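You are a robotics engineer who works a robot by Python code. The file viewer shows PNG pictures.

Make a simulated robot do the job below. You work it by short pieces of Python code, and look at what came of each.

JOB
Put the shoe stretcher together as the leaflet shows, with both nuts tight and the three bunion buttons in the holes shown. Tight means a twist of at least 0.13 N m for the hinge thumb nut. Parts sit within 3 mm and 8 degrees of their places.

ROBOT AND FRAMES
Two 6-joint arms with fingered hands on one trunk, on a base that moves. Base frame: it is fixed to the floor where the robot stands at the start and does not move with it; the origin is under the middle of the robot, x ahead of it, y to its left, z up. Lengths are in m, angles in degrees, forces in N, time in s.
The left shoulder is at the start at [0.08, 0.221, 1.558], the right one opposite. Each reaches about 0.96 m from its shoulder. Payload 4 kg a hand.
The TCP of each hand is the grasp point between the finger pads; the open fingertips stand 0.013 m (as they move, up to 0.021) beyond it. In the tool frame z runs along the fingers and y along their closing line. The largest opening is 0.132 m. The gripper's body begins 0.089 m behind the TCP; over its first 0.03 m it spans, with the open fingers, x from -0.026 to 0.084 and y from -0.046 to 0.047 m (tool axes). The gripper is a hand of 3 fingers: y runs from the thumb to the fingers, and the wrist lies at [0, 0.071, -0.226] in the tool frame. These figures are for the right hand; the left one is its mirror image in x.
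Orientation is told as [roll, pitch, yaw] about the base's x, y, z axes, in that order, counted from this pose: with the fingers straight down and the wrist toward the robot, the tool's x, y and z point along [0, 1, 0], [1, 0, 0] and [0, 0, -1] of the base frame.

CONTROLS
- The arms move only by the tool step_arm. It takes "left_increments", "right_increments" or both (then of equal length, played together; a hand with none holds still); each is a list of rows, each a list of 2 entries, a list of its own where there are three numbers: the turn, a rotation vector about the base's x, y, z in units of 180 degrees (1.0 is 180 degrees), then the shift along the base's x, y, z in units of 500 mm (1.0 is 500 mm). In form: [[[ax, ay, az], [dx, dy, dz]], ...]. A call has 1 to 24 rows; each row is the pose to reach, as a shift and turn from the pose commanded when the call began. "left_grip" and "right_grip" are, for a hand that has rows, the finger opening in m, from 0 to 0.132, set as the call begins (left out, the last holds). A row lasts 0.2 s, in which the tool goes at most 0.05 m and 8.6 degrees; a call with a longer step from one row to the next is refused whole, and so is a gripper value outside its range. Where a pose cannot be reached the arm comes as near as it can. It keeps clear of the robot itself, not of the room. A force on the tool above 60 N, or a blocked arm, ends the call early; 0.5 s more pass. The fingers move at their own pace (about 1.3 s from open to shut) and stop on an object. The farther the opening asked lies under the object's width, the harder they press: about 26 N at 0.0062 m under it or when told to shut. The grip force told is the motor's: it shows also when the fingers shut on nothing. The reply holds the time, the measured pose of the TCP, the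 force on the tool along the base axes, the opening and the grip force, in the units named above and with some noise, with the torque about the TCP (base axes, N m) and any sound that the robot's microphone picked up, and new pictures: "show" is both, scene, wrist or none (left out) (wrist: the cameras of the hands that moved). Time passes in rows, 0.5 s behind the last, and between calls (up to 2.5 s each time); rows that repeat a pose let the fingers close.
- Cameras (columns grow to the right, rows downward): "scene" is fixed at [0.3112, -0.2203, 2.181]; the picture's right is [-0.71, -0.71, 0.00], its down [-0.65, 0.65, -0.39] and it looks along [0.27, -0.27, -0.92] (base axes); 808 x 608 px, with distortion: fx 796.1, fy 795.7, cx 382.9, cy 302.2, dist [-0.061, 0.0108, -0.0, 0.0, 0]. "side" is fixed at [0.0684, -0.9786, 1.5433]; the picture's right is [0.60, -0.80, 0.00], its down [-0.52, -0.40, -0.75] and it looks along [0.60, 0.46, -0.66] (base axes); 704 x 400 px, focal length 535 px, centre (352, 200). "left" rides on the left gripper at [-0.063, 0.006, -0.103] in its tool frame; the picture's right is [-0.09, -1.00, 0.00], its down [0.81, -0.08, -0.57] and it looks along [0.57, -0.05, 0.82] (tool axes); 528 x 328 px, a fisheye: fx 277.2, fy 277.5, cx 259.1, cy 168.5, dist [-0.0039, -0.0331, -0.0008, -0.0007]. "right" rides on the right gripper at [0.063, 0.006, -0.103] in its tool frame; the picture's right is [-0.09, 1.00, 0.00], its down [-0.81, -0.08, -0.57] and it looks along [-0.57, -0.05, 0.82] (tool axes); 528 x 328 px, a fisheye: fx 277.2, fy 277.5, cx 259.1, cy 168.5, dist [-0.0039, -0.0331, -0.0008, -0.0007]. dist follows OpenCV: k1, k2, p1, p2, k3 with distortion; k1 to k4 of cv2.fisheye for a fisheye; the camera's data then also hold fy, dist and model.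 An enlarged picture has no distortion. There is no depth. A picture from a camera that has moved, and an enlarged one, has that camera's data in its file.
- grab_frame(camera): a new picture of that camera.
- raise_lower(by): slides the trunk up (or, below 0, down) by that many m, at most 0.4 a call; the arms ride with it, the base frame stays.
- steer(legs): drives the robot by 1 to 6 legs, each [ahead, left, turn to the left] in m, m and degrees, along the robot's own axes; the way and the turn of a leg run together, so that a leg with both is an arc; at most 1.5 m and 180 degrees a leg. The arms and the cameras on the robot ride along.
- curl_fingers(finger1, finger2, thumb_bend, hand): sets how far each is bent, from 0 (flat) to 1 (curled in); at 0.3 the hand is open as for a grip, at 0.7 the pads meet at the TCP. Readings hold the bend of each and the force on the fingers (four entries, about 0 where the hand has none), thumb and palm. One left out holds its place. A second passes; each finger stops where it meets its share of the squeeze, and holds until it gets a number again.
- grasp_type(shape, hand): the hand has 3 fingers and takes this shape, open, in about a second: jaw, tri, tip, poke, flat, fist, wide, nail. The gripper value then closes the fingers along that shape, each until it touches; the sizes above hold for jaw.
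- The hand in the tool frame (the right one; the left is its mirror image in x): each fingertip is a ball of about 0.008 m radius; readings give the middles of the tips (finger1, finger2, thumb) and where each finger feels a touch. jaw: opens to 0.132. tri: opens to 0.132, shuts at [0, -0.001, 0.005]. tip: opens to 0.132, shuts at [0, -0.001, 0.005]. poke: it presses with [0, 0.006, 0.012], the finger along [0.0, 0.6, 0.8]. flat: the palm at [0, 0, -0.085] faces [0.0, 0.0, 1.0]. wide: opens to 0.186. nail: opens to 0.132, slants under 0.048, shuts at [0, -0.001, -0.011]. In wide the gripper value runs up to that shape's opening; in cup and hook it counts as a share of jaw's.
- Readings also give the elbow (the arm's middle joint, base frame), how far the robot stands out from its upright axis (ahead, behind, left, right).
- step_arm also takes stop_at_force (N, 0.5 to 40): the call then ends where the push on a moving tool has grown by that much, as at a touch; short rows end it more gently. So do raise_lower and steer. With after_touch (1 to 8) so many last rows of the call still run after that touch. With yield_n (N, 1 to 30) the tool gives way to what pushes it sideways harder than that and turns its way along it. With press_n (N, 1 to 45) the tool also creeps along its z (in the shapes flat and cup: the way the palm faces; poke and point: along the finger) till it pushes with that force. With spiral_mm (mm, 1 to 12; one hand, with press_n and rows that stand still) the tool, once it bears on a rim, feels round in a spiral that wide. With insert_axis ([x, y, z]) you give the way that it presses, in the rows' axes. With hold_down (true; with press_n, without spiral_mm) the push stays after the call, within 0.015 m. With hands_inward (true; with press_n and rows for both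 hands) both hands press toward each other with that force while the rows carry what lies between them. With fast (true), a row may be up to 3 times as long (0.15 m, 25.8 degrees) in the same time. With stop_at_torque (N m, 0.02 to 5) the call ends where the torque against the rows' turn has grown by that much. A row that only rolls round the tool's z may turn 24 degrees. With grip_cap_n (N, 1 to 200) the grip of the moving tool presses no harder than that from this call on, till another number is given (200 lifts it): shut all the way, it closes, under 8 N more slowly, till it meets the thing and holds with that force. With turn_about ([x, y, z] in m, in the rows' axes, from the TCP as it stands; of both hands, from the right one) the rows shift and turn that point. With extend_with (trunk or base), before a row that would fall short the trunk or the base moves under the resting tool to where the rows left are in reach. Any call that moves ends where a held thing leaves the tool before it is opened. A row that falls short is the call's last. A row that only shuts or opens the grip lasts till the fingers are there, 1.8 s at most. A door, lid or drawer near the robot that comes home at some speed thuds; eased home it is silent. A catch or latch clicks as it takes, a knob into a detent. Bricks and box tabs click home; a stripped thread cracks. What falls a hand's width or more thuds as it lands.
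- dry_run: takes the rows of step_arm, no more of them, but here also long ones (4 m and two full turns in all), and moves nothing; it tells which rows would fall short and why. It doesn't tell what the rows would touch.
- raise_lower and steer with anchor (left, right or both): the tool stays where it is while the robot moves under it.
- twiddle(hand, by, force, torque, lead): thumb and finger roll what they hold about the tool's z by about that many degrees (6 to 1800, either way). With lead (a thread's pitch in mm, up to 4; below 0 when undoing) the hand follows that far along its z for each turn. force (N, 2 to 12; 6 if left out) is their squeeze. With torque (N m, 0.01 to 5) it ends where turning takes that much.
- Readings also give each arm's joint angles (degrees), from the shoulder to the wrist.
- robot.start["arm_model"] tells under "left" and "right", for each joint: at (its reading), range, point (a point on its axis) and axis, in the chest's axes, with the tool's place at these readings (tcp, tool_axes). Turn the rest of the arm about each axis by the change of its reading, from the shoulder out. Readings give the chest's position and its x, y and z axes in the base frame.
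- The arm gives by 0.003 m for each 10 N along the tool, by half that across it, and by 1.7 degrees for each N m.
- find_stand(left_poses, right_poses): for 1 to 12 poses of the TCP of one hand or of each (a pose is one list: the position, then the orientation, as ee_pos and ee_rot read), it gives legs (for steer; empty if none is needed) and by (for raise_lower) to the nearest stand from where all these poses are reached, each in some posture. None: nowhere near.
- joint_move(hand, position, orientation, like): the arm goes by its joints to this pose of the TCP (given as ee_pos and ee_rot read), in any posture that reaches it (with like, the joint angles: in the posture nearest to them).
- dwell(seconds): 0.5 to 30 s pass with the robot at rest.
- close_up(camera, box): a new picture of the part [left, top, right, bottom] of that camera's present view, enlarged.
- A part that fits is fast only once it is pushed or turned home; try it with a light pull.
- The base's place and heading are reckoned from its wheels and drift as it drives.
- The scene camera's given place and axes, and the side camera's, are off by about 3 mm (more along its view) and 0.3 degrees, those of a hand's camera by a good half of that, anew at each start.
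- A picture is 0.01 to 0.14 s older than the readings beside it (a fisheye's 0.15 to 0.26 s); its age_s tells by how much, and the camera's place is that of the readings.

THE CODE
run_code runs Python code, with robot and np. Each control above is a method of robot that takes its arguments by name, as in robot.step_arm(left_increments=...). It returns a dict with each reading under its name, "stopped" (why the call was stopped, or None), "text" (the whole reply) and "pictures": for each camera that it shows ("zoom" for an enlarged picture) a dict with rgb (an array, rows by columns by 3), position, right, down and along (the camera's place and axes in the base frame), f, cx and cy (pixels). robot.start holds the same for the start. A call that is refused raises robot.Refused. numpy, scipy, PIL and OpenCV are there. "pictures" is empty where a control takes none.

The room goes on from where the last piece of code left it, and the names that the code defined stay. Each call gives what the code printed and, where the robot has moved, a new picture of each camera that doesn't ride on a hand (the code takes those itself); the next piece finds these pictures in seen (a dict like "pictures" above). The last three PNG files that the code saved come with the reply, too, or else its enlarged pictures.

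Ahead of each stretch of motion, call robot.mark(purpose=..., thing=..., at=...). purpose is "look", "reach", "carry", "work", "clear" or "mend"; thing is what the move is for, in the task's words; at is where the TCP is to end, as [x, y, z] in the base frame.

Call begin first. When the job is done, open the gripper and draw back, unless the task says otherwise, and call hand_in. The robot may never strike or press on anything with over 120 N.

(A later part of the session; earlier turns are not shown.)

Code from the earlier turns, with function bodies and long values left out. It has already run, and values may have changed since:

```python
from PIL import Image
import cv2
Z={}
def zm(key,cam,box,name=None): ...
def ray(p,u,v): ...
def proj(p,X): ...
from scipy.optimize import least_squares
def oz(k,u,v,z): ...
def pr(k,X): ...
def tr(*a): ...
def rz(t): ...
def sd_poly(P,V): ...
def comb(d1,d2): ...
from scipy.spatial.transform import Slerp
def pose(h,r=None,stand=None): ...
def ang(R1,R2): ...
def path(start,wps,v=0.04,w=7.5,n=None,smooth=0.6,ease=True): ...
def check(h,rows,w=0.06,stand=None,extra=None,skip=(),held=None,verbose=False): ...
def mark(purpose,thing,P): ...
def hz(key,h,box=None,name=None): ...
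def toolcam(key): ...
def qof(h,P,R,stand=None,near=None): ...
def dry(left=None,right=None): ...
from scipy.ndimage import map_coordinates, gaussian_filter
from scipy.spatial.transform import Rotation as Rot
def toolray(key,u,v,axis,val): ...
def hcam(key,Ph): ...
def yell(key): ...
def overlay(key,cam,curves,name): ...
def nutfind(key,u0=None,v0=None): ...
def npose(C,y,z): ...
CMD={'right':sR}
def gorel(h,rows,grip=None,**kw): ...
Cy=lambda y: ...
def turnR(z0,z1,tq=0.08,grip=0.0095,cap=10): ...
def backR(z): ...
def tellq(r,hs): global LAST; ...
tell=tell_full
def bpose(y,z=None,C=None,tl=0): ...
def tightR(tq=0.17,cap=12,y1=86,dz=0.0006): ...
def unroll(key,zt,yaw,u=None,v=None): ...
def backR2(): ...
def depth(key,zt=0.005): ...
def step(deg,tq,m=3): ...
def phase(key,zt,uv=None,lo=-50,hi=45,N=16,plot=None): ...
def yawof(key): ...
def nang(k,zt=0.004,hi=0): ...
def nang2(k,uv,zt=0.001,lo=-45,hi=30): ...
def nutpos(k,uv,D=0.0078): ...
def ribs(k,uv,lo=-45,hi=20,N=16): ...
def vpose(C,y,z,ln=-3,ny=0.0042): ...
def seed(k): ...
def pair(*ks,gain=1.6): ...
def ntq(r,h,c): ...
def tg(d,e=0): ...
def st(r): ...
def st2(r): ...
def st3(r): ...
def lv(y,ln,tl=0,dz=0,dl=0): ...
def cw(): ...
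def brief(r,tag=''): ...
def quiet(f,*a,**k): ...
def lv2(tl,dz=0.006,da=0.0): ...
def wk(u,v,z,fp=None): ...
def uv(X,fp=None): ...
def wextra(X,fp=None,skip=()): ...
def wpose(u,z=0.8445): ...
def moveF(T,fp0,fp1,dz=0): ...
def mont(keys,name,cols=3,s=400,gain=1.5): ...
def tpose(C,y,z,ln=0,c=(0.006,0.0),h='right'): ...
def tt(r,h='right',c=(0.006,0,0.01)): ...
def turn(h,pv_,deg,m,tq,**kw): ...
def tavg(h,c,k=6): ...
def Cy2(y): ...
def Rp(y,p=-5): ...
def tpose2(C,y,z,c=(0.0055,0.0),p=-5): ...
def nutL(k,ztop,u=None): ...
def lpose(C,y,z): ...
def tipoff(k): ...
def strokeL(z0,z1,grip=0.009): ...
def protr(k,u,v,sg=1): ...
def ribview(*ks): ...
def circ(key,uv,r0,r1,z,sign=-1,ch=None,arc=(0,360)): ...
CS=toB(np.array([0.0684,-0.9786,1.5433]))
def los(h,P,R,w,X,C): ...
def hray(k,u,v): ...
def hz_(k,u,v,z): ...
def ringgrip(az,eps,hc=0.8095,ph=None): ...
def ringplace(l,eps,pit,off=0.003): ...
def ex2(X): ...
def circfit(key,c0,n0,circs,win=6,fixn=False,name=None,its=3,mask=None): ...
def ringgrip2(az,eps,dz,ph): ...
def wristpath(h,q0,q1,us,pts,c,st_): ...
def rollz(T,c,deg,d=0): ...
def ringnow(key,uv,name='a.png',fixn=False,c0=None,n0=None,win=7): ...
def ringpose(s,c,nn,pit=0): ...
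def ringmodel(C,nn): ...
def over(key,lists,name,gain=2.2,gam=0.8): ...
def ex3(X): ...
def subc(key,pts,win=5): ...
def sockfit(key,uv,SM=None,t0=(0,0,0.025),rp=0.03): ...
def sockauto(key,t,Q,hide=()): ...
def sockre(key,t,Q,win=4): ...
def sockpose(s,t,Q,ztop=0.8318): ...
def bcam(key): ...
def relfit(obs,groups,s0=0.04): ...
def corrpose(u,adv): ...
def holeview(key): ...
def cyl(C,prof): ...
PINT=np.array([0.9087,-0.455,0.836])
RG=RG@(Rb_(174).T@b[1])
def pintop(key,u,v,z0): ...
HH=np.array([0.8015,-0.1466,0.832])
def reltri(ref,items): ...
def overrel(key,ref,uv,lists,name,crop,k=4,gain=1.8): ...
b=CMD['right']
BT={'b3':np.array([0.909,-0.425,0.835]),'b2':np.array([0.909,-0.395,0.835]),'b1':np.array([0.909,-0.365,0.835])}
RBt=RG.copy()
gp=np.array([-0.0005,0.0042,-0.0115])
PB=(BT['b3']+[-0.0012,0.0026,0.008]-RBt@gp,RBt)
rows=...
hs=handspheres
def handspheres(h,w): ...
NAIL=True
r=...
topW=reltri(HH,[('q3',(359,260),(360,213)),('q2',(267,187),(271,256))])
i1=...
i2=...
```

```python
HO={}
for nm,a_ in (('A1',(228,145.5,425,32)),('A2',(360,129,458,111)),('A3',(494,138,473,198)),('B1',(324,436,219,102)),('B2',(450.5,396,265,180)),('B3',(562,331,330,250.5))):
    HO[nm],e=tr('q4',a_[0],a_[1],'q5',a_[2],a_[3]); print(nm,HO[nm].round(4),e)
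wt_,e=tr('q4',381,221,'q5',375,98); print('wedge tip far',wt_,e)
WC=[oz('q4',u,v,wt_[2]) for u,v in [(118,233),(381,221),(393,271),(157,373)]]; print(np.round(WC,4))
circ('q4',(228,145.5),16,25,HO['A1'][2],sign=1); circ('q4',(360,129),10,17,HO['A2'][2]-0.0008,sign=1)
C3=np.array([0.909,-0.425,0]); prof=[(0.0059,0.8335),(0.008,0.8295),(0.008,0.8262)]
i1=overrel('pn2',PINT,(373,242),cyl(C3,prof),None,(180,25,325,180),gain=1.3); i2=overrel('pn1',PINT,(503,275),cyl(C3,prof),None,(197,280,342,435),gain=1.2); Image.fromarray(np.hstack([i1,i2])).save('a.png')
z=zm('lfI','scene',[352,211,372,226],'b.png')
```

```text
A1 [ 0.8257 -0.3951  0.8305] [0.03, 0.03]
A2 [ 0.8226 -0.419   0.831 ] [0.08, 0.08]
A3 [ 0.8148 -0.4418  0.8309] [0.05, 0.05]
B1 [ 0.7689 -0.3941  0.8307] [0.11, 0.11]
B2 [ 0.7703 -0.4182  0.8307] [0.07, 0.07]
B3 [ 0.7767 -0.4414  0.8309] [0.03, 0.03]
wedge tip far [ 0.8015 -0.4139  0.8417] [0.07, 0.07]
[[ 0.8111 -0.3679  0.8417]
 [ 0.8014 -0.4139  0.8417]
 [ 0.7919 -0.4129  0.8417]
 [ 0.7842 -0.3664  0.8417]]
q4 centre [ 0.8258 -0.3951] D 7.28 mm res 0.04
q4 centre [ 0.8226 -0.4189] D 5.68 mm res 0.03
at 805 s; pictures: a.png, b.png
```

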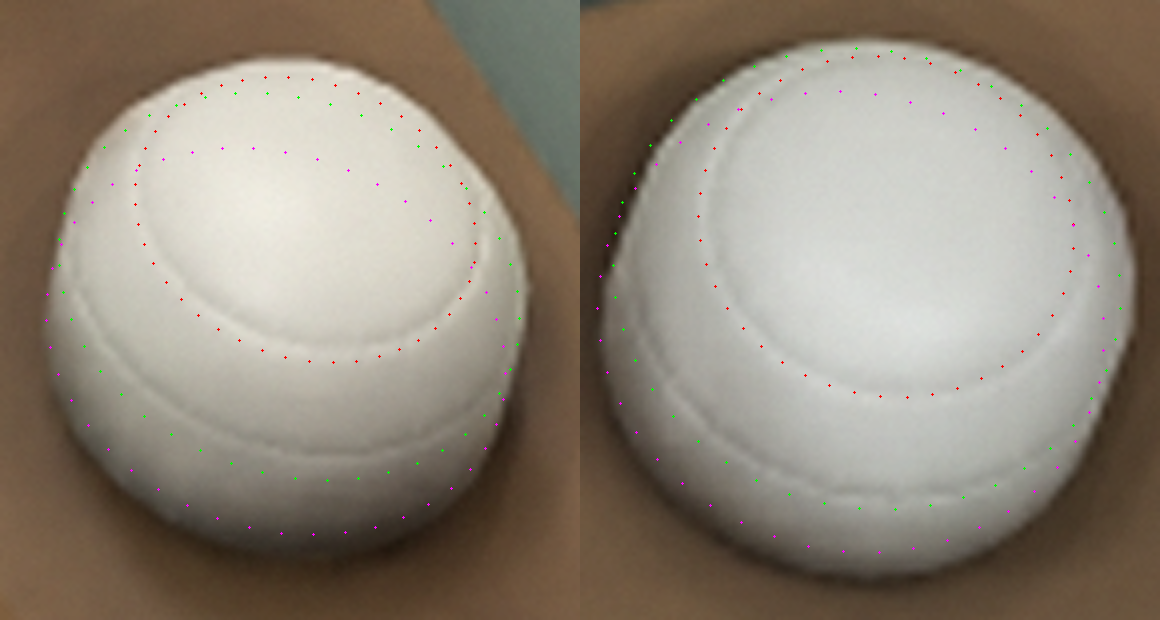

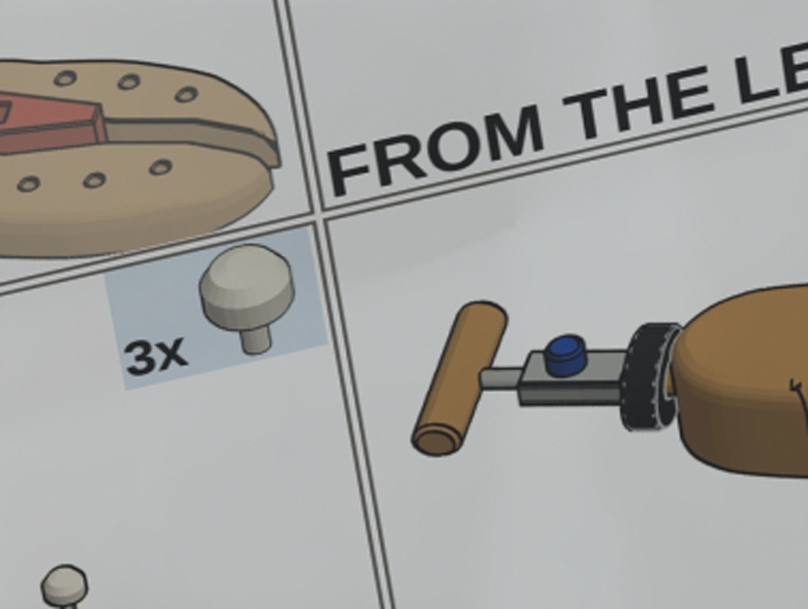

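```python
from matplotlib.path import Path as _P
WPOLY=np.array([[0.8116,-0.3673],[0.8019,-0.4145],[0.7914,-0.4135],[0.7837,-0.3658]])
def sd_wedge(X): return comb(sd_poly(X[:,:2],WPOLY),X[:,2]-0.8417)
def btnpose(Hh,yaw,dz,g=None):
    g=np.array([-0.0005,0.0036,-0.0115]) if g is None else g; R=rz(yaw-174)@RBt; return Hh+[0,0,0.0082+dz]-R@g,R
def links(T,w):
    pts=[]
    for x,sg in ((0.0115,1),(-0.0125,1),(0,-1)):
        yt=sg*(w/2+0.008)+0.0005
        for s,rr in ((0,0.008),(0.006,0.0083),(0.012,0.0086),(0.018,0.009),(0.025,0.0105)): pts.append((*(T[0]+T[1]@np.array([x,yt+sg*s*0.88,-0.0115-s*0.47])),rr))
    return np.array(pts)
for nm,ys in (('A1',(58,62,66,70,74)),('A3',(165,174,180)),('B2',(120,132,145,160))):
    for y in ys:
        T=btnpose(HO[nm],y,0); L=links(T,0.0095); L2=links(T,0.017)
        ob=[np.linalg.norm(L2[:,:3]-(HO[k]+[0,0,0.005]),axis=1).min()-0.0165 for k in ('A1','A3','B2') if k!=nm]
        print(nm,y,qof('right',*T).round(),qof('right',*btnpose(HO[nm],y,0.025)).round()[4],'wedge %.1f / %.1f'%((sd_wedge(L[:,:3])-L[:,3]).min()*1000,(sd_wedge(L2[:,:3])-L2[:,3]).min()*1000),np.round(ob,4),'side los %.3f'%los('right',*T,0.01,HO[nm]+[0,0,0.0],CS))
```

```text
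Traceback (most recent call last):
  File "code456", line 1, in <module>
    from matplotlib.path import Path as _P
ModuleNotFoundError: No module named 'matplotlib'
at 805 s; pictures: none, as the robot has not moved
```

```python
WPOLY=np.array([[0.8116,-0.3673],[0.8019,-0.4145],[0.7914,-0.4135],[0.7837,-0.3658]])
def sd_wedge(X): return comb(sd_poly(X[:,:2],WPOLY),X[:,2]-0.8417)
print(sd_wedge(np.array([[0.8257,-0.3951,0.835],[0.798,-0.39,0.835]])))
def btnpose(Hh,yaw,dz,g=None):
    g=np.array([-0.0005,0.0036,-0.0115]) if g is None else g; R=rz(yaw-174)@RBt; return Hh+[0,0,0.0082+dz]-R@g,R
def links(T,w):
    pts=[]
    for x,sg in ((0.0115,1),(-0.0125,1),(0,-1)):
        yt=sg*(w/2+0.008)+0.0005
        for s,rr in ((0,0.008),(0.006,0.0083),(0.012,0.0086),(0.018,0.009),(0.025,0.0105)): pts.append((*(T[0]+T[1]@np.array([x,yt+sg*s*0.88,-0.0115-s*0.47])),rr))
    return np.array(pts)
for nm,ys in (('A1',(58,62,66,70,74)),('A3',(165,174,180)),('B2',(120,132,145,160))):
    for y in ys:
        T=btnpose(HO[nm],y,0); L=links(T,0.0095); L2=links(T,0.017)
        ob=[np.linalg.norm(L2[:,:3]-(HO[k]+[0,0,0.005]),axis=1).min()-0.0165 for k in ('A1','A3','B2') if k!=nm]
        print(nm,y,qof('right',*T).round(),qof('right',*btnpose(HO[nm],y,0.025)).round()[4],'wedge %.1f / %.1f'%((sd_wedge(L[:,:3])-L[:,3]).min()*1000,(sd_wedge(L2[:,:3])-L2[:,3]).min()*1000),np.round(ob,4),'side los %.3f'%los('right',*T,0.01,HO[nm]+[0,0,0.0],CS))
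```

```text
[ 0.0194 -0.0067]
A1 58 [  -2.    1.   80.  -22. -112.  -37.] -116.0 wedge 1.2 / 1.0 [0.0043 0.0208] side los -0.011
A1 62 [  -3.    1.   80.  -24. -110.  -41.] -114.0 wedge 2.6 / 3.1 [0.0021 0.0235] side los -0.009
A1 66 [  -3.    0.   81.  -25. -109.  -44.] -113.0 wedge 1.8 / 2.6 [0.0002 0.0262] side los -0.005
A1 70 [  -4.   -0.   81.  -27. -107.  -47.] -111.0 wedge 1.0 / 1.5 [-0.0012  0.0286] side los -0.002
A1 74 [  -4.   -1.   82.  -29. -106.  -51.] -110.0 wedge 0.2 / 0.5 [-0.0022  0.031 ] side los 0.001
A3 165 [   6.  -17.   97.  -24.  -49. -139.] -53.0 wedge 2.9 / 2.4 [0.0215 0.0054] side los 0.002
A3 174 [   8.  -17.   97.  -16.  -45. -153.] -49.0 wedge 5.5 / 5.5 [0.0242 0.0051] side los 0.001
A3 180 [   9.  -18.   98.  -10.  -44. -163.] -48.0 wedge 7.1 / 7.3 [0.026 0.006] side los 0.001
B2 120 [ -8. -16.  96. -38. -81. -85.] -85.0 wedge 5.8 / 7.2 [0.0357 0.0134] side los 0.007
B2 132 [ -7. -18.  98. -38. -74. -95.] -77.0 wedge 8.8 / 10.8 [0.0394 0.0062] side los 0.005
B2 145 [  -6.  -20.   99.  -36.  -65. -106.] -68.0 wedge 8.5 / 9.2 [0.0353 0.0002] side los -0.011
B2 160 [  -4.  -21.  100.  -32.  -55. -122.] -58.0 wedge 4.2 / 4.2 [ 0.0268 -0.    ] side los -0.006
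at 805 s; pictures: none, as the robot has not moved
```

```python
BPROF=[(0.0066,0.0002),(0.0081,0.0014),(0.0081,0.0068),(0.0059,0.0103),(0.003,0.0117),(0.0005,0.012)]
def btnmodel(t,up):
    e1=np.cross(up,[0,1,0.]); e1/=np.linalg.norm(e1); e2=np.cross(up,e1); th=np.radians(np.arange(0,360,6.)); ci=np.outer(np.cos(th),e1)+np.outer(np.sin(th),e2)
    return [t+ci*r_+up*z_ for r_,z_ in BPROF]
def btnfit(key,t0,name='a.png',zsig=0.002,win=14,up=None):
    "t: centre of the head's underside in the tool frame"
    cam=toolcam(key); P,R=pose(Z[key]['cam'],Z[key]['r']); up=R.T@np.array([0,0,1.]) if up is None else up
    im=cam['rgb'].astype(float); s_=im.sum(2)+10; chroma=(im[...,0]-im[...,2])/s_
    white=gaussian_filter(np.exp(-((chroma-0.025)/0.035)**2),1.2); th=np.radians(np.arange(0,360,4.)); D=np.c_[np.cos(th),np.sin(th)]
    def sil(t):
        p=proj(cam,np.vstack(btnmodel(t,up))); sup=(p@D.T); return p[sup.argmax(0)],sup.max(0)
    t=np.array(t0,float)
    for it in range(3):
        p,su=sil(t); s=np.arange(-win,win,0.25)/(1+it); ob=[];wt=[]
        for pi,di,u_ in zip(p,D,su):
            pr_=map_coordinates(white,[pi[1]+s*di[1],pi[0]+s*di[0]],order=1,mode='nearest'); g=-np.gradient(pr_,s); i=g.argmax()
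            oc=map_coordinates(chroma,[[pi[1]+(s[i]+5)*di[1]],[pi[0]+(s[i]+5)*di[0]]],order=1,mode='nearest')[0]
            ob.append(u_+s[i]); wt.append(float(g[i]>0.06 and oc>-0.035))
        ob=np.array(ob); wt=np.array(wt)
        r_=least_squares(lambda x:np.r_[(sil(x)[1]-ob)*wt,(x[2]-t0[2])/zsig*3],t,x_scale=1e-3,loss='cauchy',f_scale=1.0,diff_step=None); t=r_.x
    res=np.abs(r_.fun[:-1])[wt>0]; print(key,'button base in tool',(t*1000).round(2),'res %.2f n %d'%(np.median(res),len(res)))
    out=np.clip(cam['rgb']*1.4,0,255).astype(np.uint8).copy()
    for k_,col in ((2,(0,255,0)),(3,(255,0,0)),(1,(255,0,255))):
        for q in proj(cam,btnmodel(t,up)[k_][::2]): cv2.circle(out,(int(round(q[0])),int(round(q[1]))),1,col,-1)
    Image.fromarray(out).save(name); return t
P,R=pose('right'); t0=R.T@(np.array([0.9092,-0.425,0.8238])-(P+[0.0012,-0.0028,0])); print(t0)
o,d=ray(toolcam('q1'),268,228); t0=o+d*(t0[2]-0.005-o[2])/d[2]+[0,0,0.005]
tb=btnfit('q1',t0)
```

```text
[0.0005 0.0023 0.0083]
q1 button base in tool [-3.87  2.84 13.31] res 0.90 n 60
at 805 s; pictures: a.png
```

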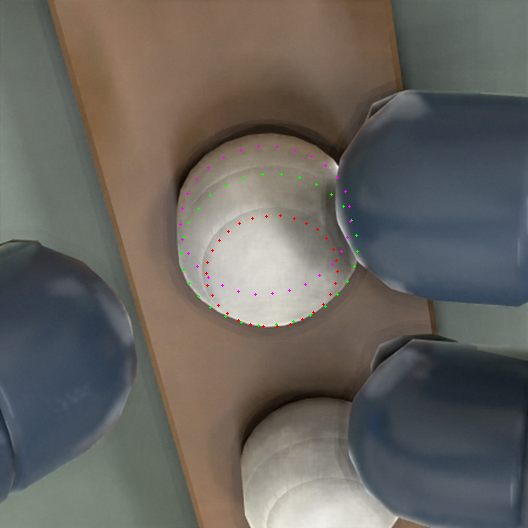

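```python
def rackdepth(key,left,right):
    P,R=pose('right',Z[key]['r']); up=R.T@np.array([0,0,1.]); cam=toolcam(key); out=[]
    for h_ in (0.0,0.01):
        X=[]
        for u,v in left+right: o,d=ray(cam,u,v); X.append(o+d*((-h_)-o@up)/(d@up))
        X=np.array(X); dl=X[1]-X[0]; dl/=np.linalg.norm(dl); out.append(np.mean([np.linalg.norm(np.cross(x-X[0],dl)) for x in X[2:]]))
    h_=(0.0277-out[0])/(out[1]-out[0])*0.01; print('rack top %.2f mm under the TCP'%(h_*1000),'-> hand z',0.8238+h_,P[2]); return h_,up
h_,up=rackdepth('q1',[(49.5,0),(199.5,527)],[(392,0),(437,330)])
o,d=ray(toolcam('q1'),268,228); t0=o+d*((-h_+0.005)-o@up)/(d@up)-up*0.005
tb=btnfit('q1',t0,zsig=0.00005)
```

```text
rack top 7.24 mm under the TCP -> hand z 0.8310362161964029 0.8319777603850603
q1 button base in tool [0.3  3.13 7.39] res 0.79 n 47
at 805 s; pictures: a.png
```

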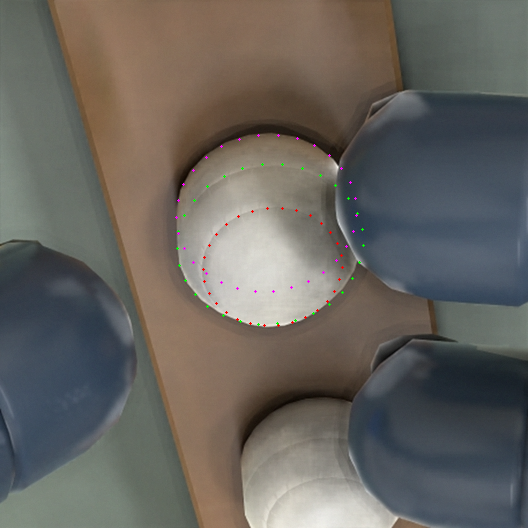

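```python
gp=np.array([-0.0005,0.0035,-0.0115])
def btndown(tb):
    b=CMD['right']; P,R=pose('right'); d=R@(tb-gp); G=b[0]+d+[0,0,0.0074]; dz=b[0][2]-G[2]; sh_=np.r_[d[:2],0]; print('shift',d*1000,'down',dz)
    zs=[0.002,dz*0.45,dz-0.003,dz-0.0015,dz-0.0003,dz+0.0008,dz+0.002]
    rows=[(b[0]+sh_*min(1,0.7+0.3*i)-[0,0,z],b[1]) for i,z in enumerate(zs)]
    mark('reach','bunion button',G); r=gorel('right',rows,stop_at_force=2.0); tt(r); return r
r=btndown(tb)
hz('q6','right',[215,125,305,215],'a.png'); zm('q7','side',[446,316,486,358],'b.png')
```

```text
shift [ -0.5629  -0.7747 -18.8854] down 0.01148537456748866
right t=807.0 [ 0.9099 -0.4238  0.82  ] yaw 174.1 lean -0.2 pitch 2.6 F [-0.3  0.4  0.5] M [0.01 0.02 0.01] w 0.017 g 0.1 ff [0.4, 0.6, 0.1, 0.1, 0.0, 0.0] q [8.0, -3.8, 0.0, 84.0, -15.9, -45.4, -153.6]
STOPPED: stopped in row 7 (right hand): the force on the tool changed by as much as was asked; the commanded pose now lies on the row's line, as far along as the tool got
  > right joints allow a turn about the tool's z of: [340.0, -10.0]
  > stops so far: 1, the hardest at 66 N
  > stopped in row 7 (right hand): the force on the tool changed by as much as was asked; the commanded pose now lies on the row's line, as far along as the tool got
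  tips [[12.7, 15.4, -10.3], [-11.4, 16.2, -10.7], [-0.1, -18.4, -11.6]] touch [[10.9, 11.6, -2.8], [-11.0, 12.3, -3.0], None] bend [0.71, 0.71, 0.5] T 0.012
at 807 s; pictures: scene, side, a.png, b.png
```

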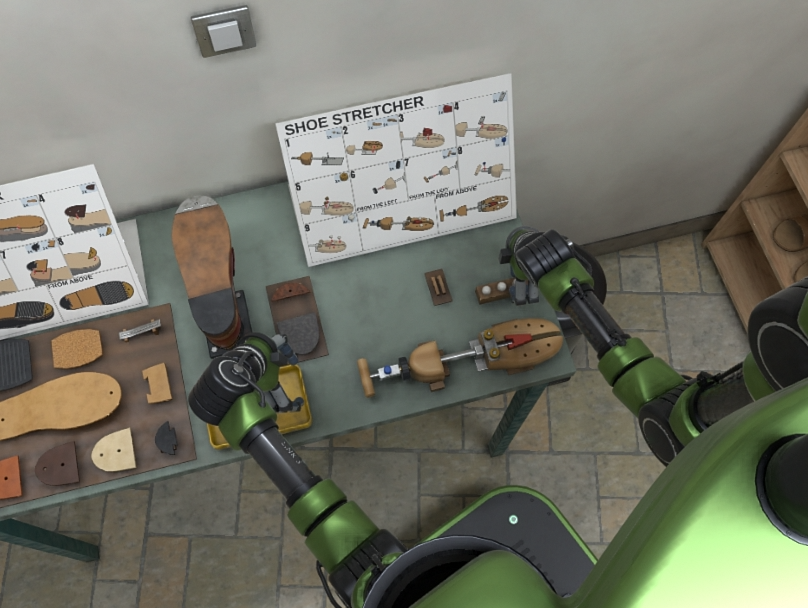

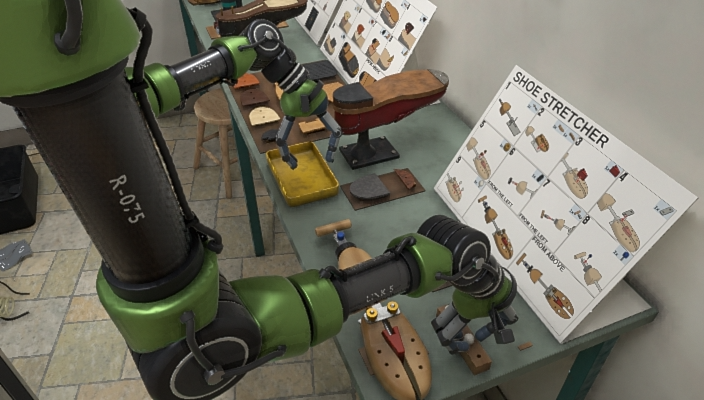

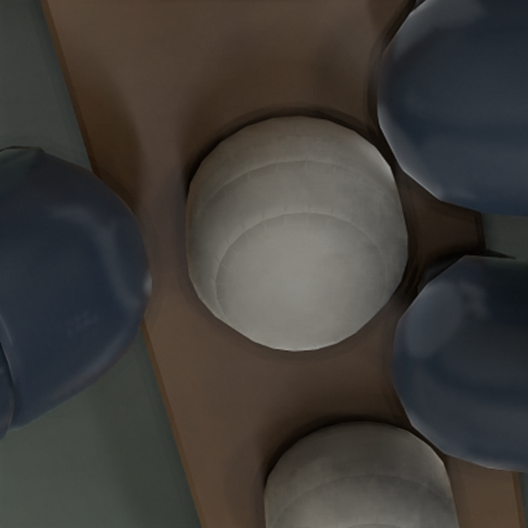

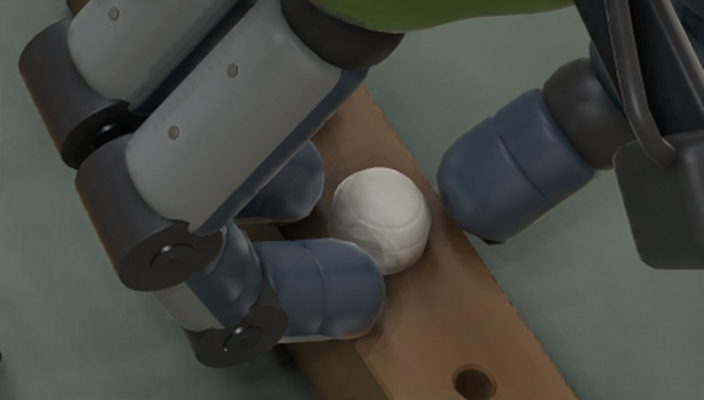

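```python
def btnin(key,t0,name='a.png'): return btnfit(key,t0,name=name,zsig=0.00005,win=10)
o,d=ray(toolcam('q6'),297,232); tb=btnin('q6',o+d*(-0.0083-o[2])/d[2]+[0,0,0.005],'c.png')
b=CMD['right']; r=gorel('right',[(b[0]+[0,0,0.0004],b[1])]*3,0.007,grip_cap_n=5); tt(r)
hz('q8','right',[215,125,305,215],'a.png')
if r['right_finger forces'][0]+r['right_finger forces'][1]>0.5:
    b=CMD['right']; mark('carry','bunion button',b[0]+[0,0,0.02]); r=gorel('right',[(b[0]+[0,0,z],b[1]) for z in (0.001,0.002,0.0035)]); tt(r)
    hz('q9','right',[215,125,305,215],'b.png')
```

```text
q6 button base in tool [-1.83  2.49 -3.3 ] res 1.08 n 58
right t=808.0 [ 0.91   -0.4236  0.8188] yaw 174.1 lean -0.2 pitch 2.6 F [1.  0.2 0.6] M [-0.01 -0.01 -0.01] w 0.0137 g 2.5 ff [0.0, 0.2, 0.1, 0.0, 1.2, 0.0] q [8.0, -3.6, 0.0, 83.7, -16.0, -45.2, -153.6]
  > right joints allow a turn about the tool's z of: [340.0, -10.0]
  > stops so far: 1, the hardest at 66 N
  tips [[11.4, 12.1, -12.0], [-12.2, 13.1, -12.9], [1.0, -14.5, -13.3]] touch [None, None, [5.0, -11.5, -3.9]] bend [0.73, 0.72, 0.52] T -0.016
at 808 s; pictures: scene, side, c.png, a.png
```

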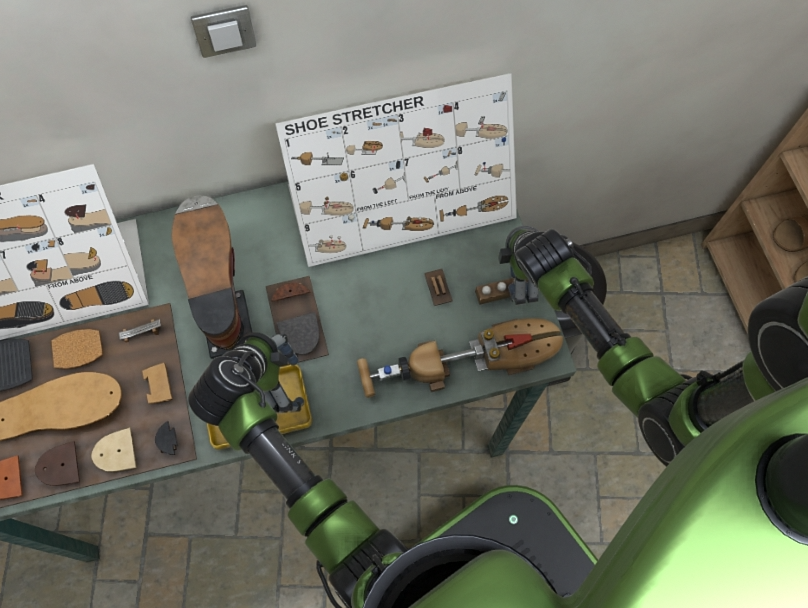

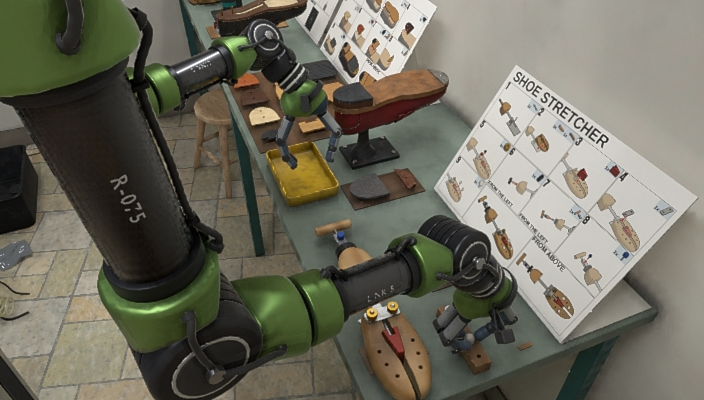

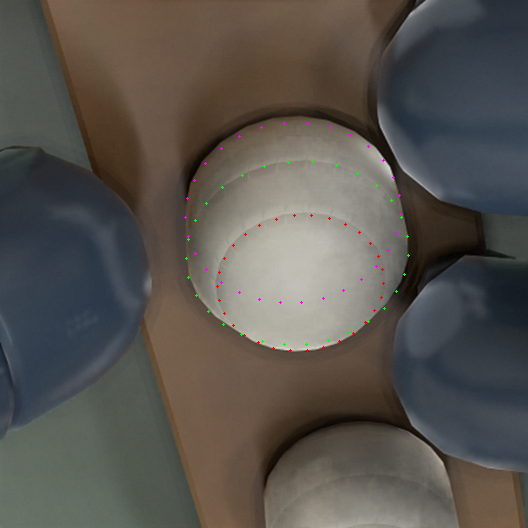

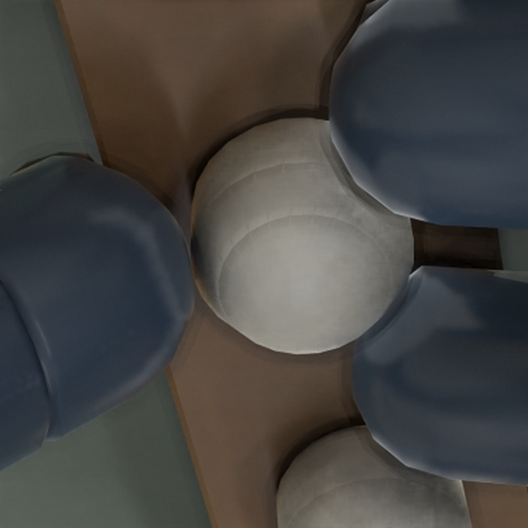

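```python
r=robot.dwell(seconds=0.5); tell(r,['right']); tt(r); hz('q9','right',[215,125,305,215],'a.png');
```

```text
right t=808.5 [ 0.9099 -0.4237  0.819 ] yaw 174.0 lean -0.2 pitch 2.6 F [0.8 0.1 1.4] M [-0.01 -0.01 -0.02] w 0.0129 g 2.9 ff [0.0, 0.4, 0.0, 0.0, 1.3, 0.1] q [8.0, -3.6, 0.0, 83.8, -16.0, -45.3, -153.6]
  > stops so far: 1, the hardest at 66 N
  tips [[11.4, 12.1, -12.0], [-12.2, 13.1, -12.9], [1.0, -14.5, -13.3]] touch [None, [-9.3, 10.3, -7.1], [6.0, -11.5, -2.3]] bend [0.72, 0.72, 0.52] T -0.024
at 809 s; pictures: scene, side, a.png
```

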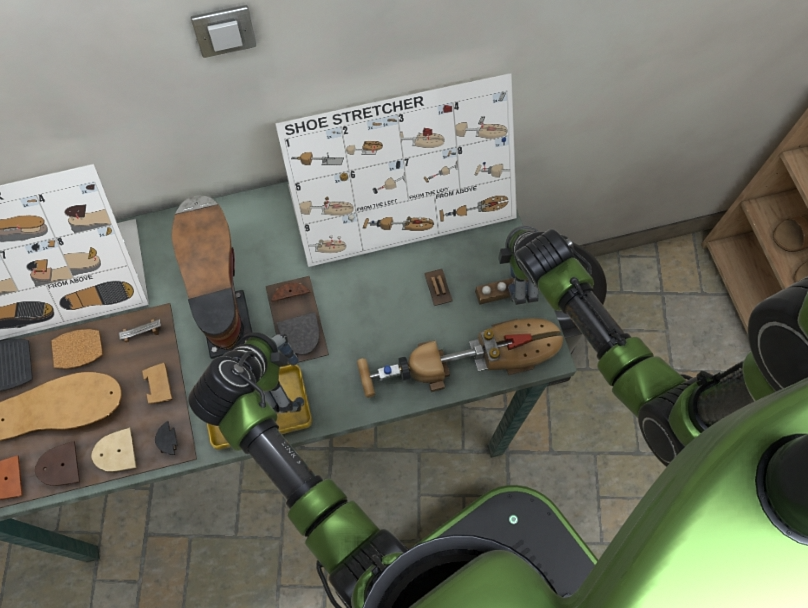

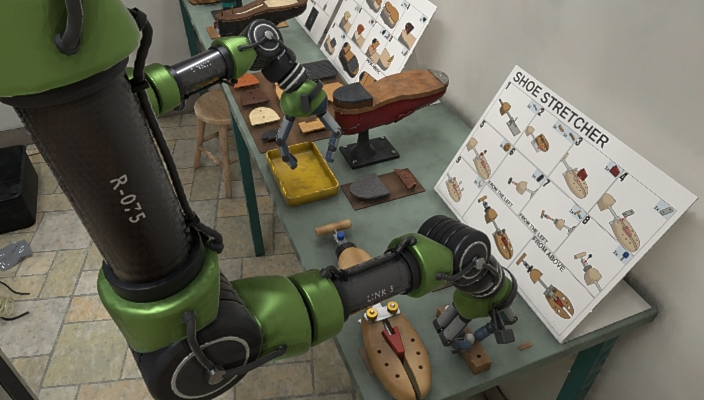

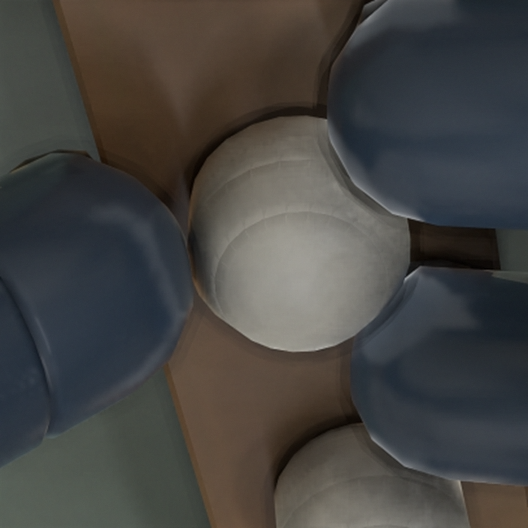

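```python
b=CMD['right']; sh_=b[1]@np.array([-0.0007,-0.0013,0]); sh_[2]=0.0002
r=gorel('right',[(b[0]+sh_,b[1])]*2); tt(r); hz('q10','right',[215,125,305,215],'a.png');
```

```text
right t=809.5 [ 0.911  -0.4242  0.8195] yaw 174.0 lean -0.2 pitch 2.6 F [ 0.8 -1.2  1.2] M [0.02 0.03 0.01] w 0.0102 g 3.0 ff [0.5, 0.6, 0.0, 0.0, 1.7, 0.1] q [8.0, -3.5, 0.0, 83.7, -15.9, -45.4, -153.6]
  > right joints allow a turn about the tool's z of: [340.0, -10.0]
  > stops so far: 1, the hardest at 66 N
  tips [[12.3, 13.5, -11.7], [-12.3, 13.5, -10.7], [1.0, -14.5, -13.3]] touch [[6.1, 7.9, -10.9], [-5.4, 8.2, -11.1], [4.2, -10.1, -3.4]] bend [0.72, 0.72, 0.54] T 0.004
at 809 s; pictures: scene, side, a.png
```

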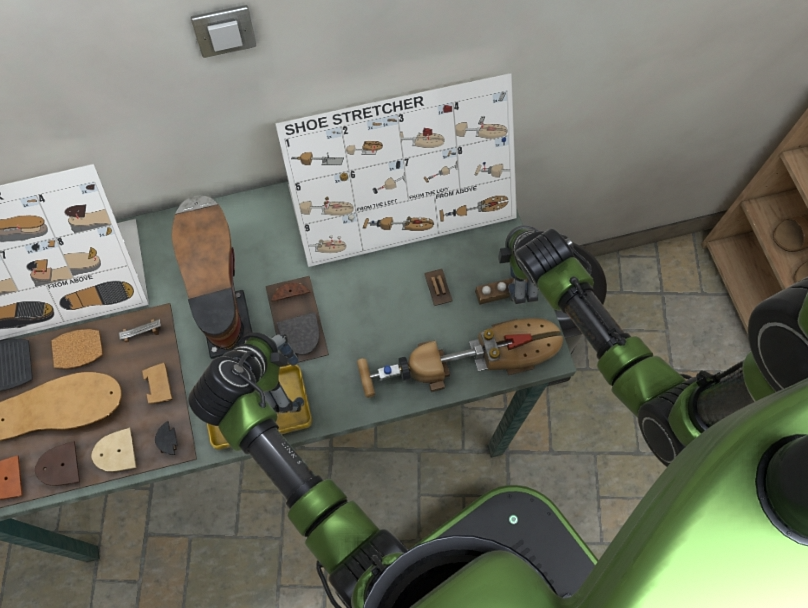

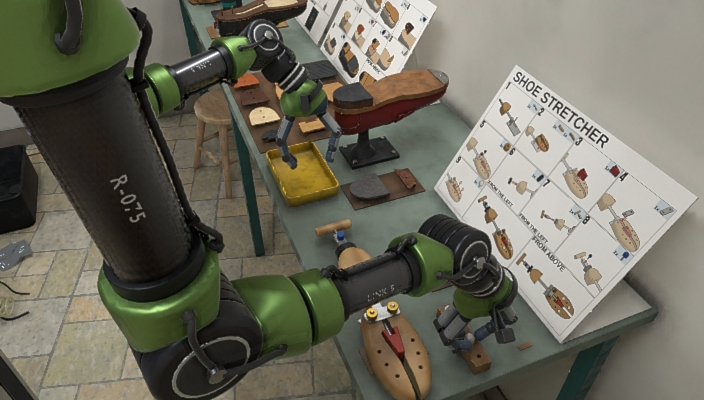

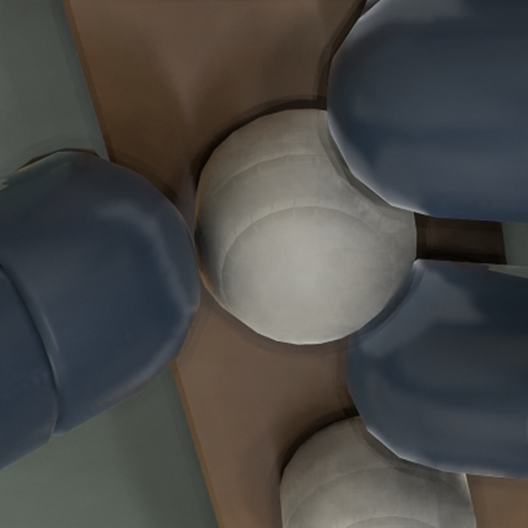

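```python
b=CMD['right']; mark('carry','bunion button',b[0]+[0,0,0.02]); r=gorel('right',[(b[0]+[0,0,z],b[1]) for z in (0.0008,0.0016,0.0026,0.004)]); tt(r)
hz('q11','right',[215,125,305,215],'a.png'); zm('q12','side',[446,316,486,358],'b.png')
```

```text
right t=810.7 [ 0.9108 -0.4242  0.8248] yaw 174.0 lean -0.3 pitch 2.6 F [ 0.3  0.2 -0.1] M [-0.01 -0.01  0.01] w 0.0079 g 3.4 ff [1.2, 1.3, 0.0, 0.1, 1.9, 0.1] q [8.0, -3.6, 0.0, 84.5, -15.7, -46.0, -153.9]
  > right joints allow a turn about the tool's z of: [340.0, -10.0]
  > stops so far: 1, the hardest at 66 N
  tips [[12.1, 11.8, -11.5], [-12.2, 11.8, -11.1], [0.0, -12.3, -13.0]] touch [[5.9, 6.6, -6.8], [-5.5, 7.1, -7.9], [-1.2, -5.4, -9.5]] bend [0.73, 0.73, 0.55] T 0.008
at 811 s; pictures: scene, side, a.png, b.png
```

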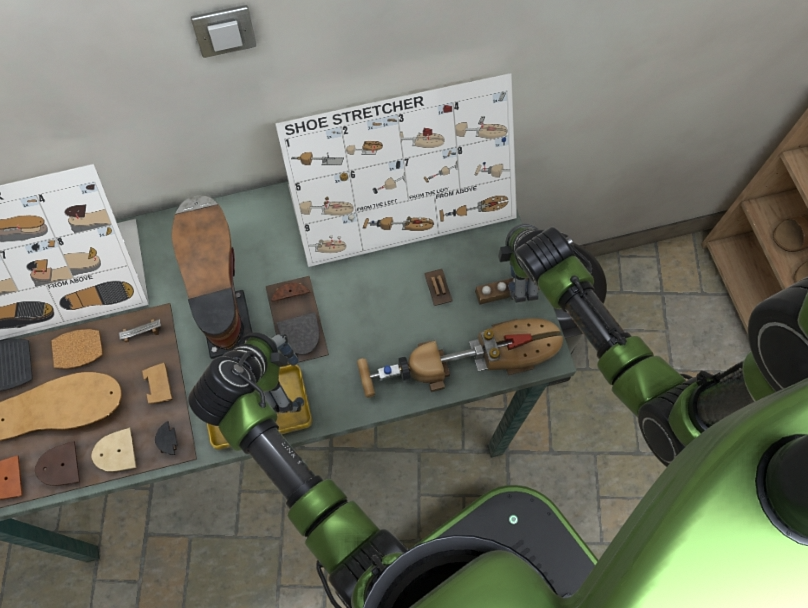

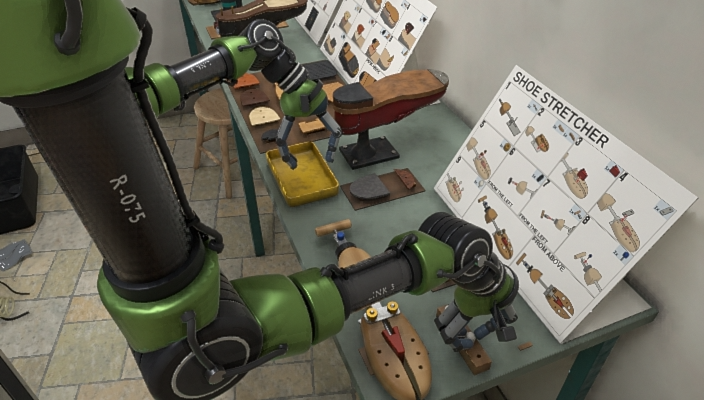

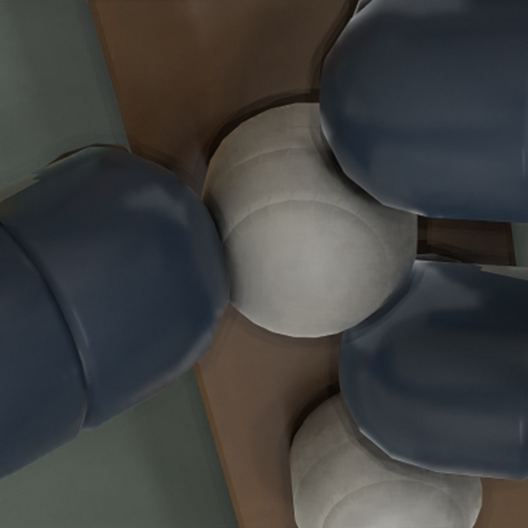

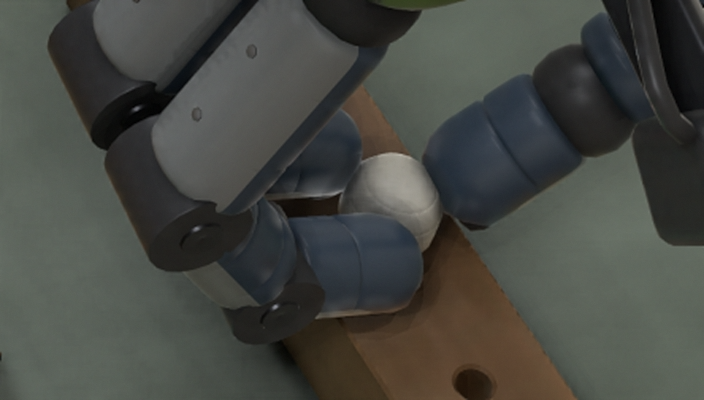

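```python
b=CMD['right']; r=gorel('right',[(b[0]+[0,0,z],b[1]) for z in (0.004,0.009,0.014,0.017)]); tt(r)
hz('q13','right',[215,125,305,215]); zm('q14','side',[446,310,486,352],'b.png'); pair('q11','q13',gain=1.4); hz('q15','right',[215,100,305,190],'c.png');
```

```text
right t=812.1 [ 0.9114 -0.4244  0.8423] yaw 174.1 lean -0.2 pitch 2.7 F [1.4 0.7 0.3] M [-0.   -0.01  0.02] w 0.0079 g 3.1 ff [1.1, 1.5, 0.1, 0.0, 1.9, 0.0] q [8.0, -4.2, 0.0, 88.1, -15.0, -48.9, -155.0]
  > right joints allow a turn about the tool's z of: [130.0, -10.0]
  > stops so far: 1, the hardest at 66 N
  tips [[12.1, 11.8, -11.5], [-12.1, 10.8, -10.8], [0.0, -12.3, -13.0]] touch [[6.9, 7.1, -6.2], [-5.2, 7.2, -9.7], [-0.1, -5.9, -10.3]] bend [0.73, 0.73, 0.55] T 0.012
at 812 s; pictures: scene, side, b.png, a.png, c.png
```

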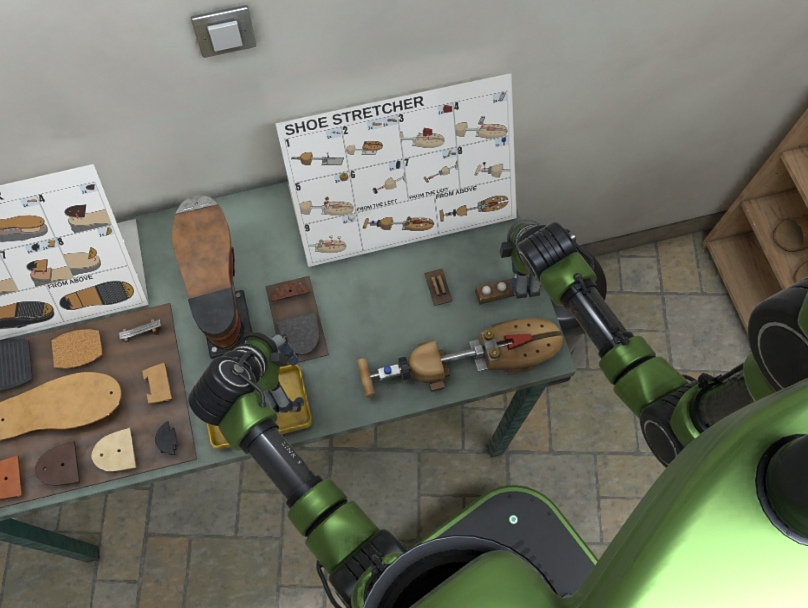

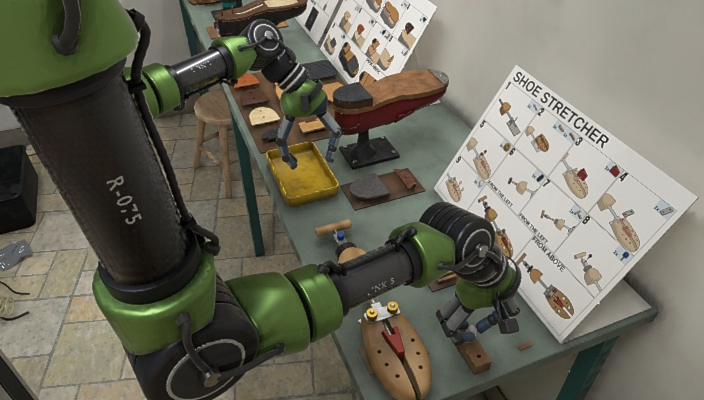

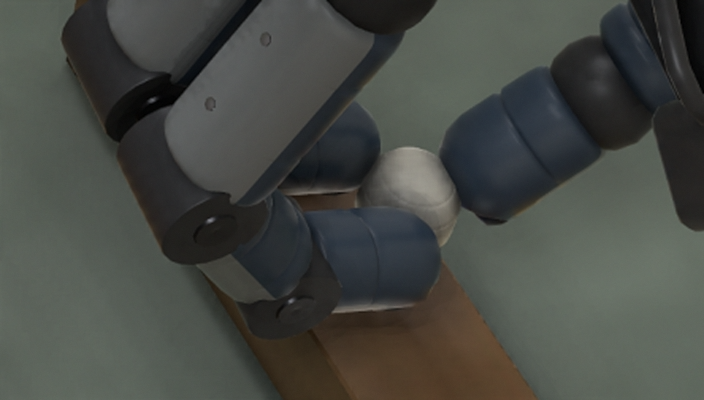

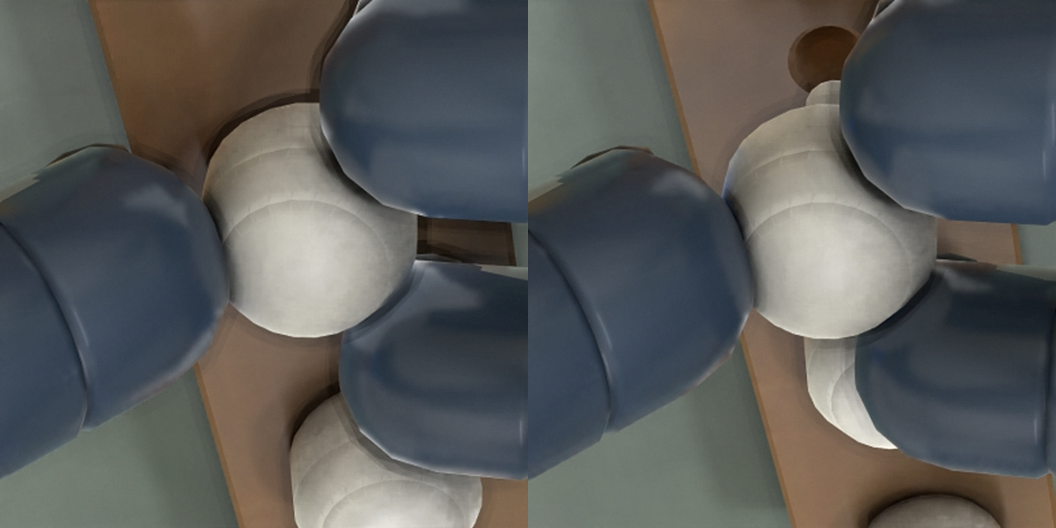

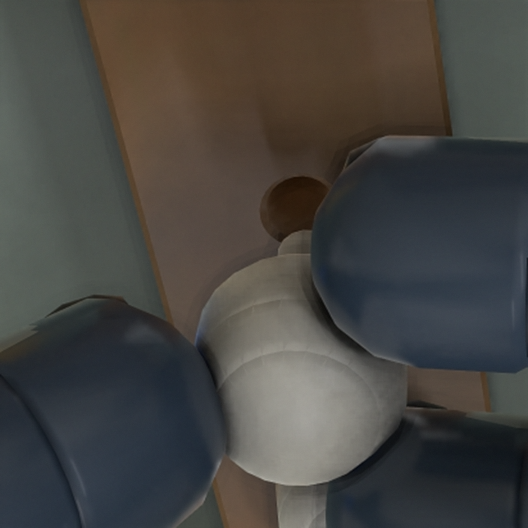

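```python
P,R=pose('right'); up=R.T@np.array([0,0,1.]); o,d=ray(toolcam('q13'),301,221); tb=btnin('q13',o+d*(-0.0080-o[2])/d[2]+[0,0,0.005],'c.png')
cam=toolcam('q13')
for Ls in (0.010,0.012,0.013,0.014): print(Ls,proj(cam,(tb-up*Ls+np.array([0.002,0,0]))[None])[0])
hh,_=rackdepth('q15',[(83,0),(222,527)],[(435,0),(449,130)]); o,d=ray(toolcam('q15'),299,210); hole_t=o+d*(-hh-o@up)/(d@up); print('rack hole in tool',hole_t*1000,'offset from axis',(R@(hole_t-tb))*1000)
def carry(tb,Hh,yaw,above,off=(0,0,0),hump=0.006):
    CMD['right']=pose('right'); b=CMD['right']; R1=rz(yaw-np.degrees(np.arctan2(b[1][1,1],b[1][0,1])))@b[1]; X0=b[0]+b[1]@tb; X1=Hh+[0,0,above]+np.array(off)
    m=max(int(np.ceil(ang(b[1],R1)/7.6)),int(np.ceil(np.linalg.norm(X1-X0)/0.028)))+2; wt=np.ones(m); wt[0]=0.55; wt[-1]=0.4; wt[-2]=0.75; us=np.cumsum(wt)/wt.sum(); sl=Slerp([0,1],Rot.from_matrix([b[1],R1])); rows=[]
    for u in np.clip(us,0,1):
        Ru=sl(u).as_matrix(); X=X0+(X1-X0)*u; X[2]=X0[2]+(X1[2]-X0[2])*min(1,u*3)+hump*np.sin(np.pi*u)**0.7 if u<0.9999 else X1[2]; rows.append((X-Ru@tb,Ru))
    return rows
rows=carry(tb,HO['A1'],65,0.019,(-0.001,0.001,0),0.004); check('right',rows,0.008,extra=ex3,skip=('rack',)); print([round(float((T[0]+T[1]@tb)[2]),4) for T in rows]); dry(right=rows)
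```

```text
q13 button base in tool [-1.02  2.68 -3.  ] res 0.98 n 33
0.01 [283.5275 106.6367]
0.012 [282.1326  94.5366]
0.013 [281.4483  88.6003]
0.014 [280.7726  82.7381]
rack top 17.73 mm under the TCP -> hand z 0.8415324739848018 0.8422775491970714
rack hole in tool [-0.7779  3.5479 17.9174] offset from axis [ -1.8685  -0.0843 -20.8517]
right 17 rows; margin 3, min elbow 85, max dq 10, clearance (0.0079, 'w_wedge', 28, 16) end q [  -3.   -0.   85.  -25. -112.  -45.]
[0.8467, 0.8484, 0.8498, 0.8512, 0.8524, 0.8532, 0.8534, 0.8535, 0.8535, 0.8534, 0.8531, 0.8528, 0.8523, 0.8517, 0.851, 0.8502, 0.8495]
every row is in reach
at 812 s; pictures: scene, side, c.png
```

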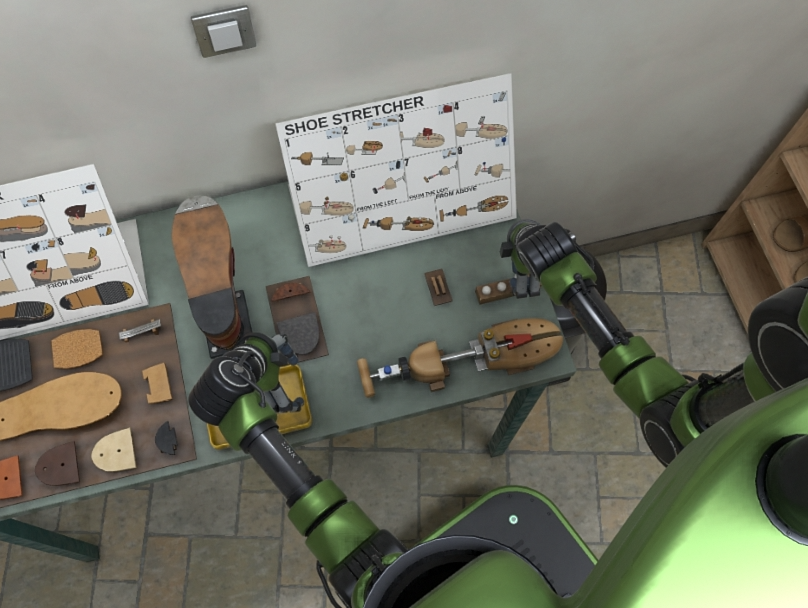

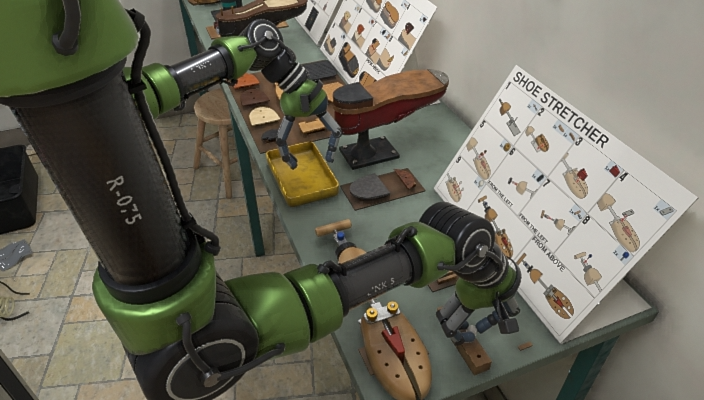

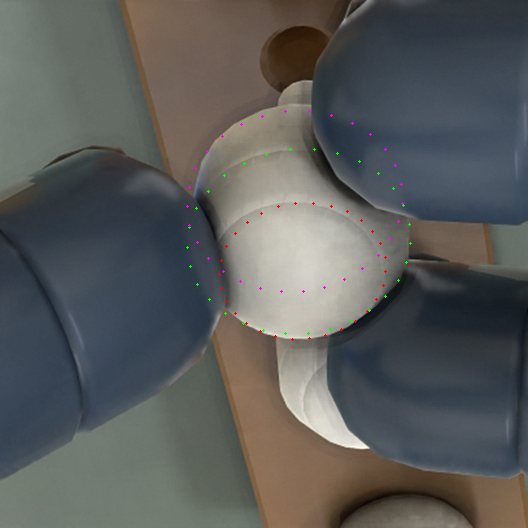

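```python
z=hz('q16','right',[238,130,298,190]); Image.fromarray(np.clip(z['rgb']*1.6,0,255).astype(np.uint8)).resize((1056,1056),Image.LANCZOS).save('a.png')
z=hz('q17','left',[265,228,325,288]); Image.fromarray(np.clip(z['rgb']*1.6,0,255).astype(np.uint8)).save('b.png'); print(pr('q17',[0.9125,-0.427,0.845]))
```

```text
[[644.5363 349.2627]]
at 812 s; pictures: a.png, b.png
```

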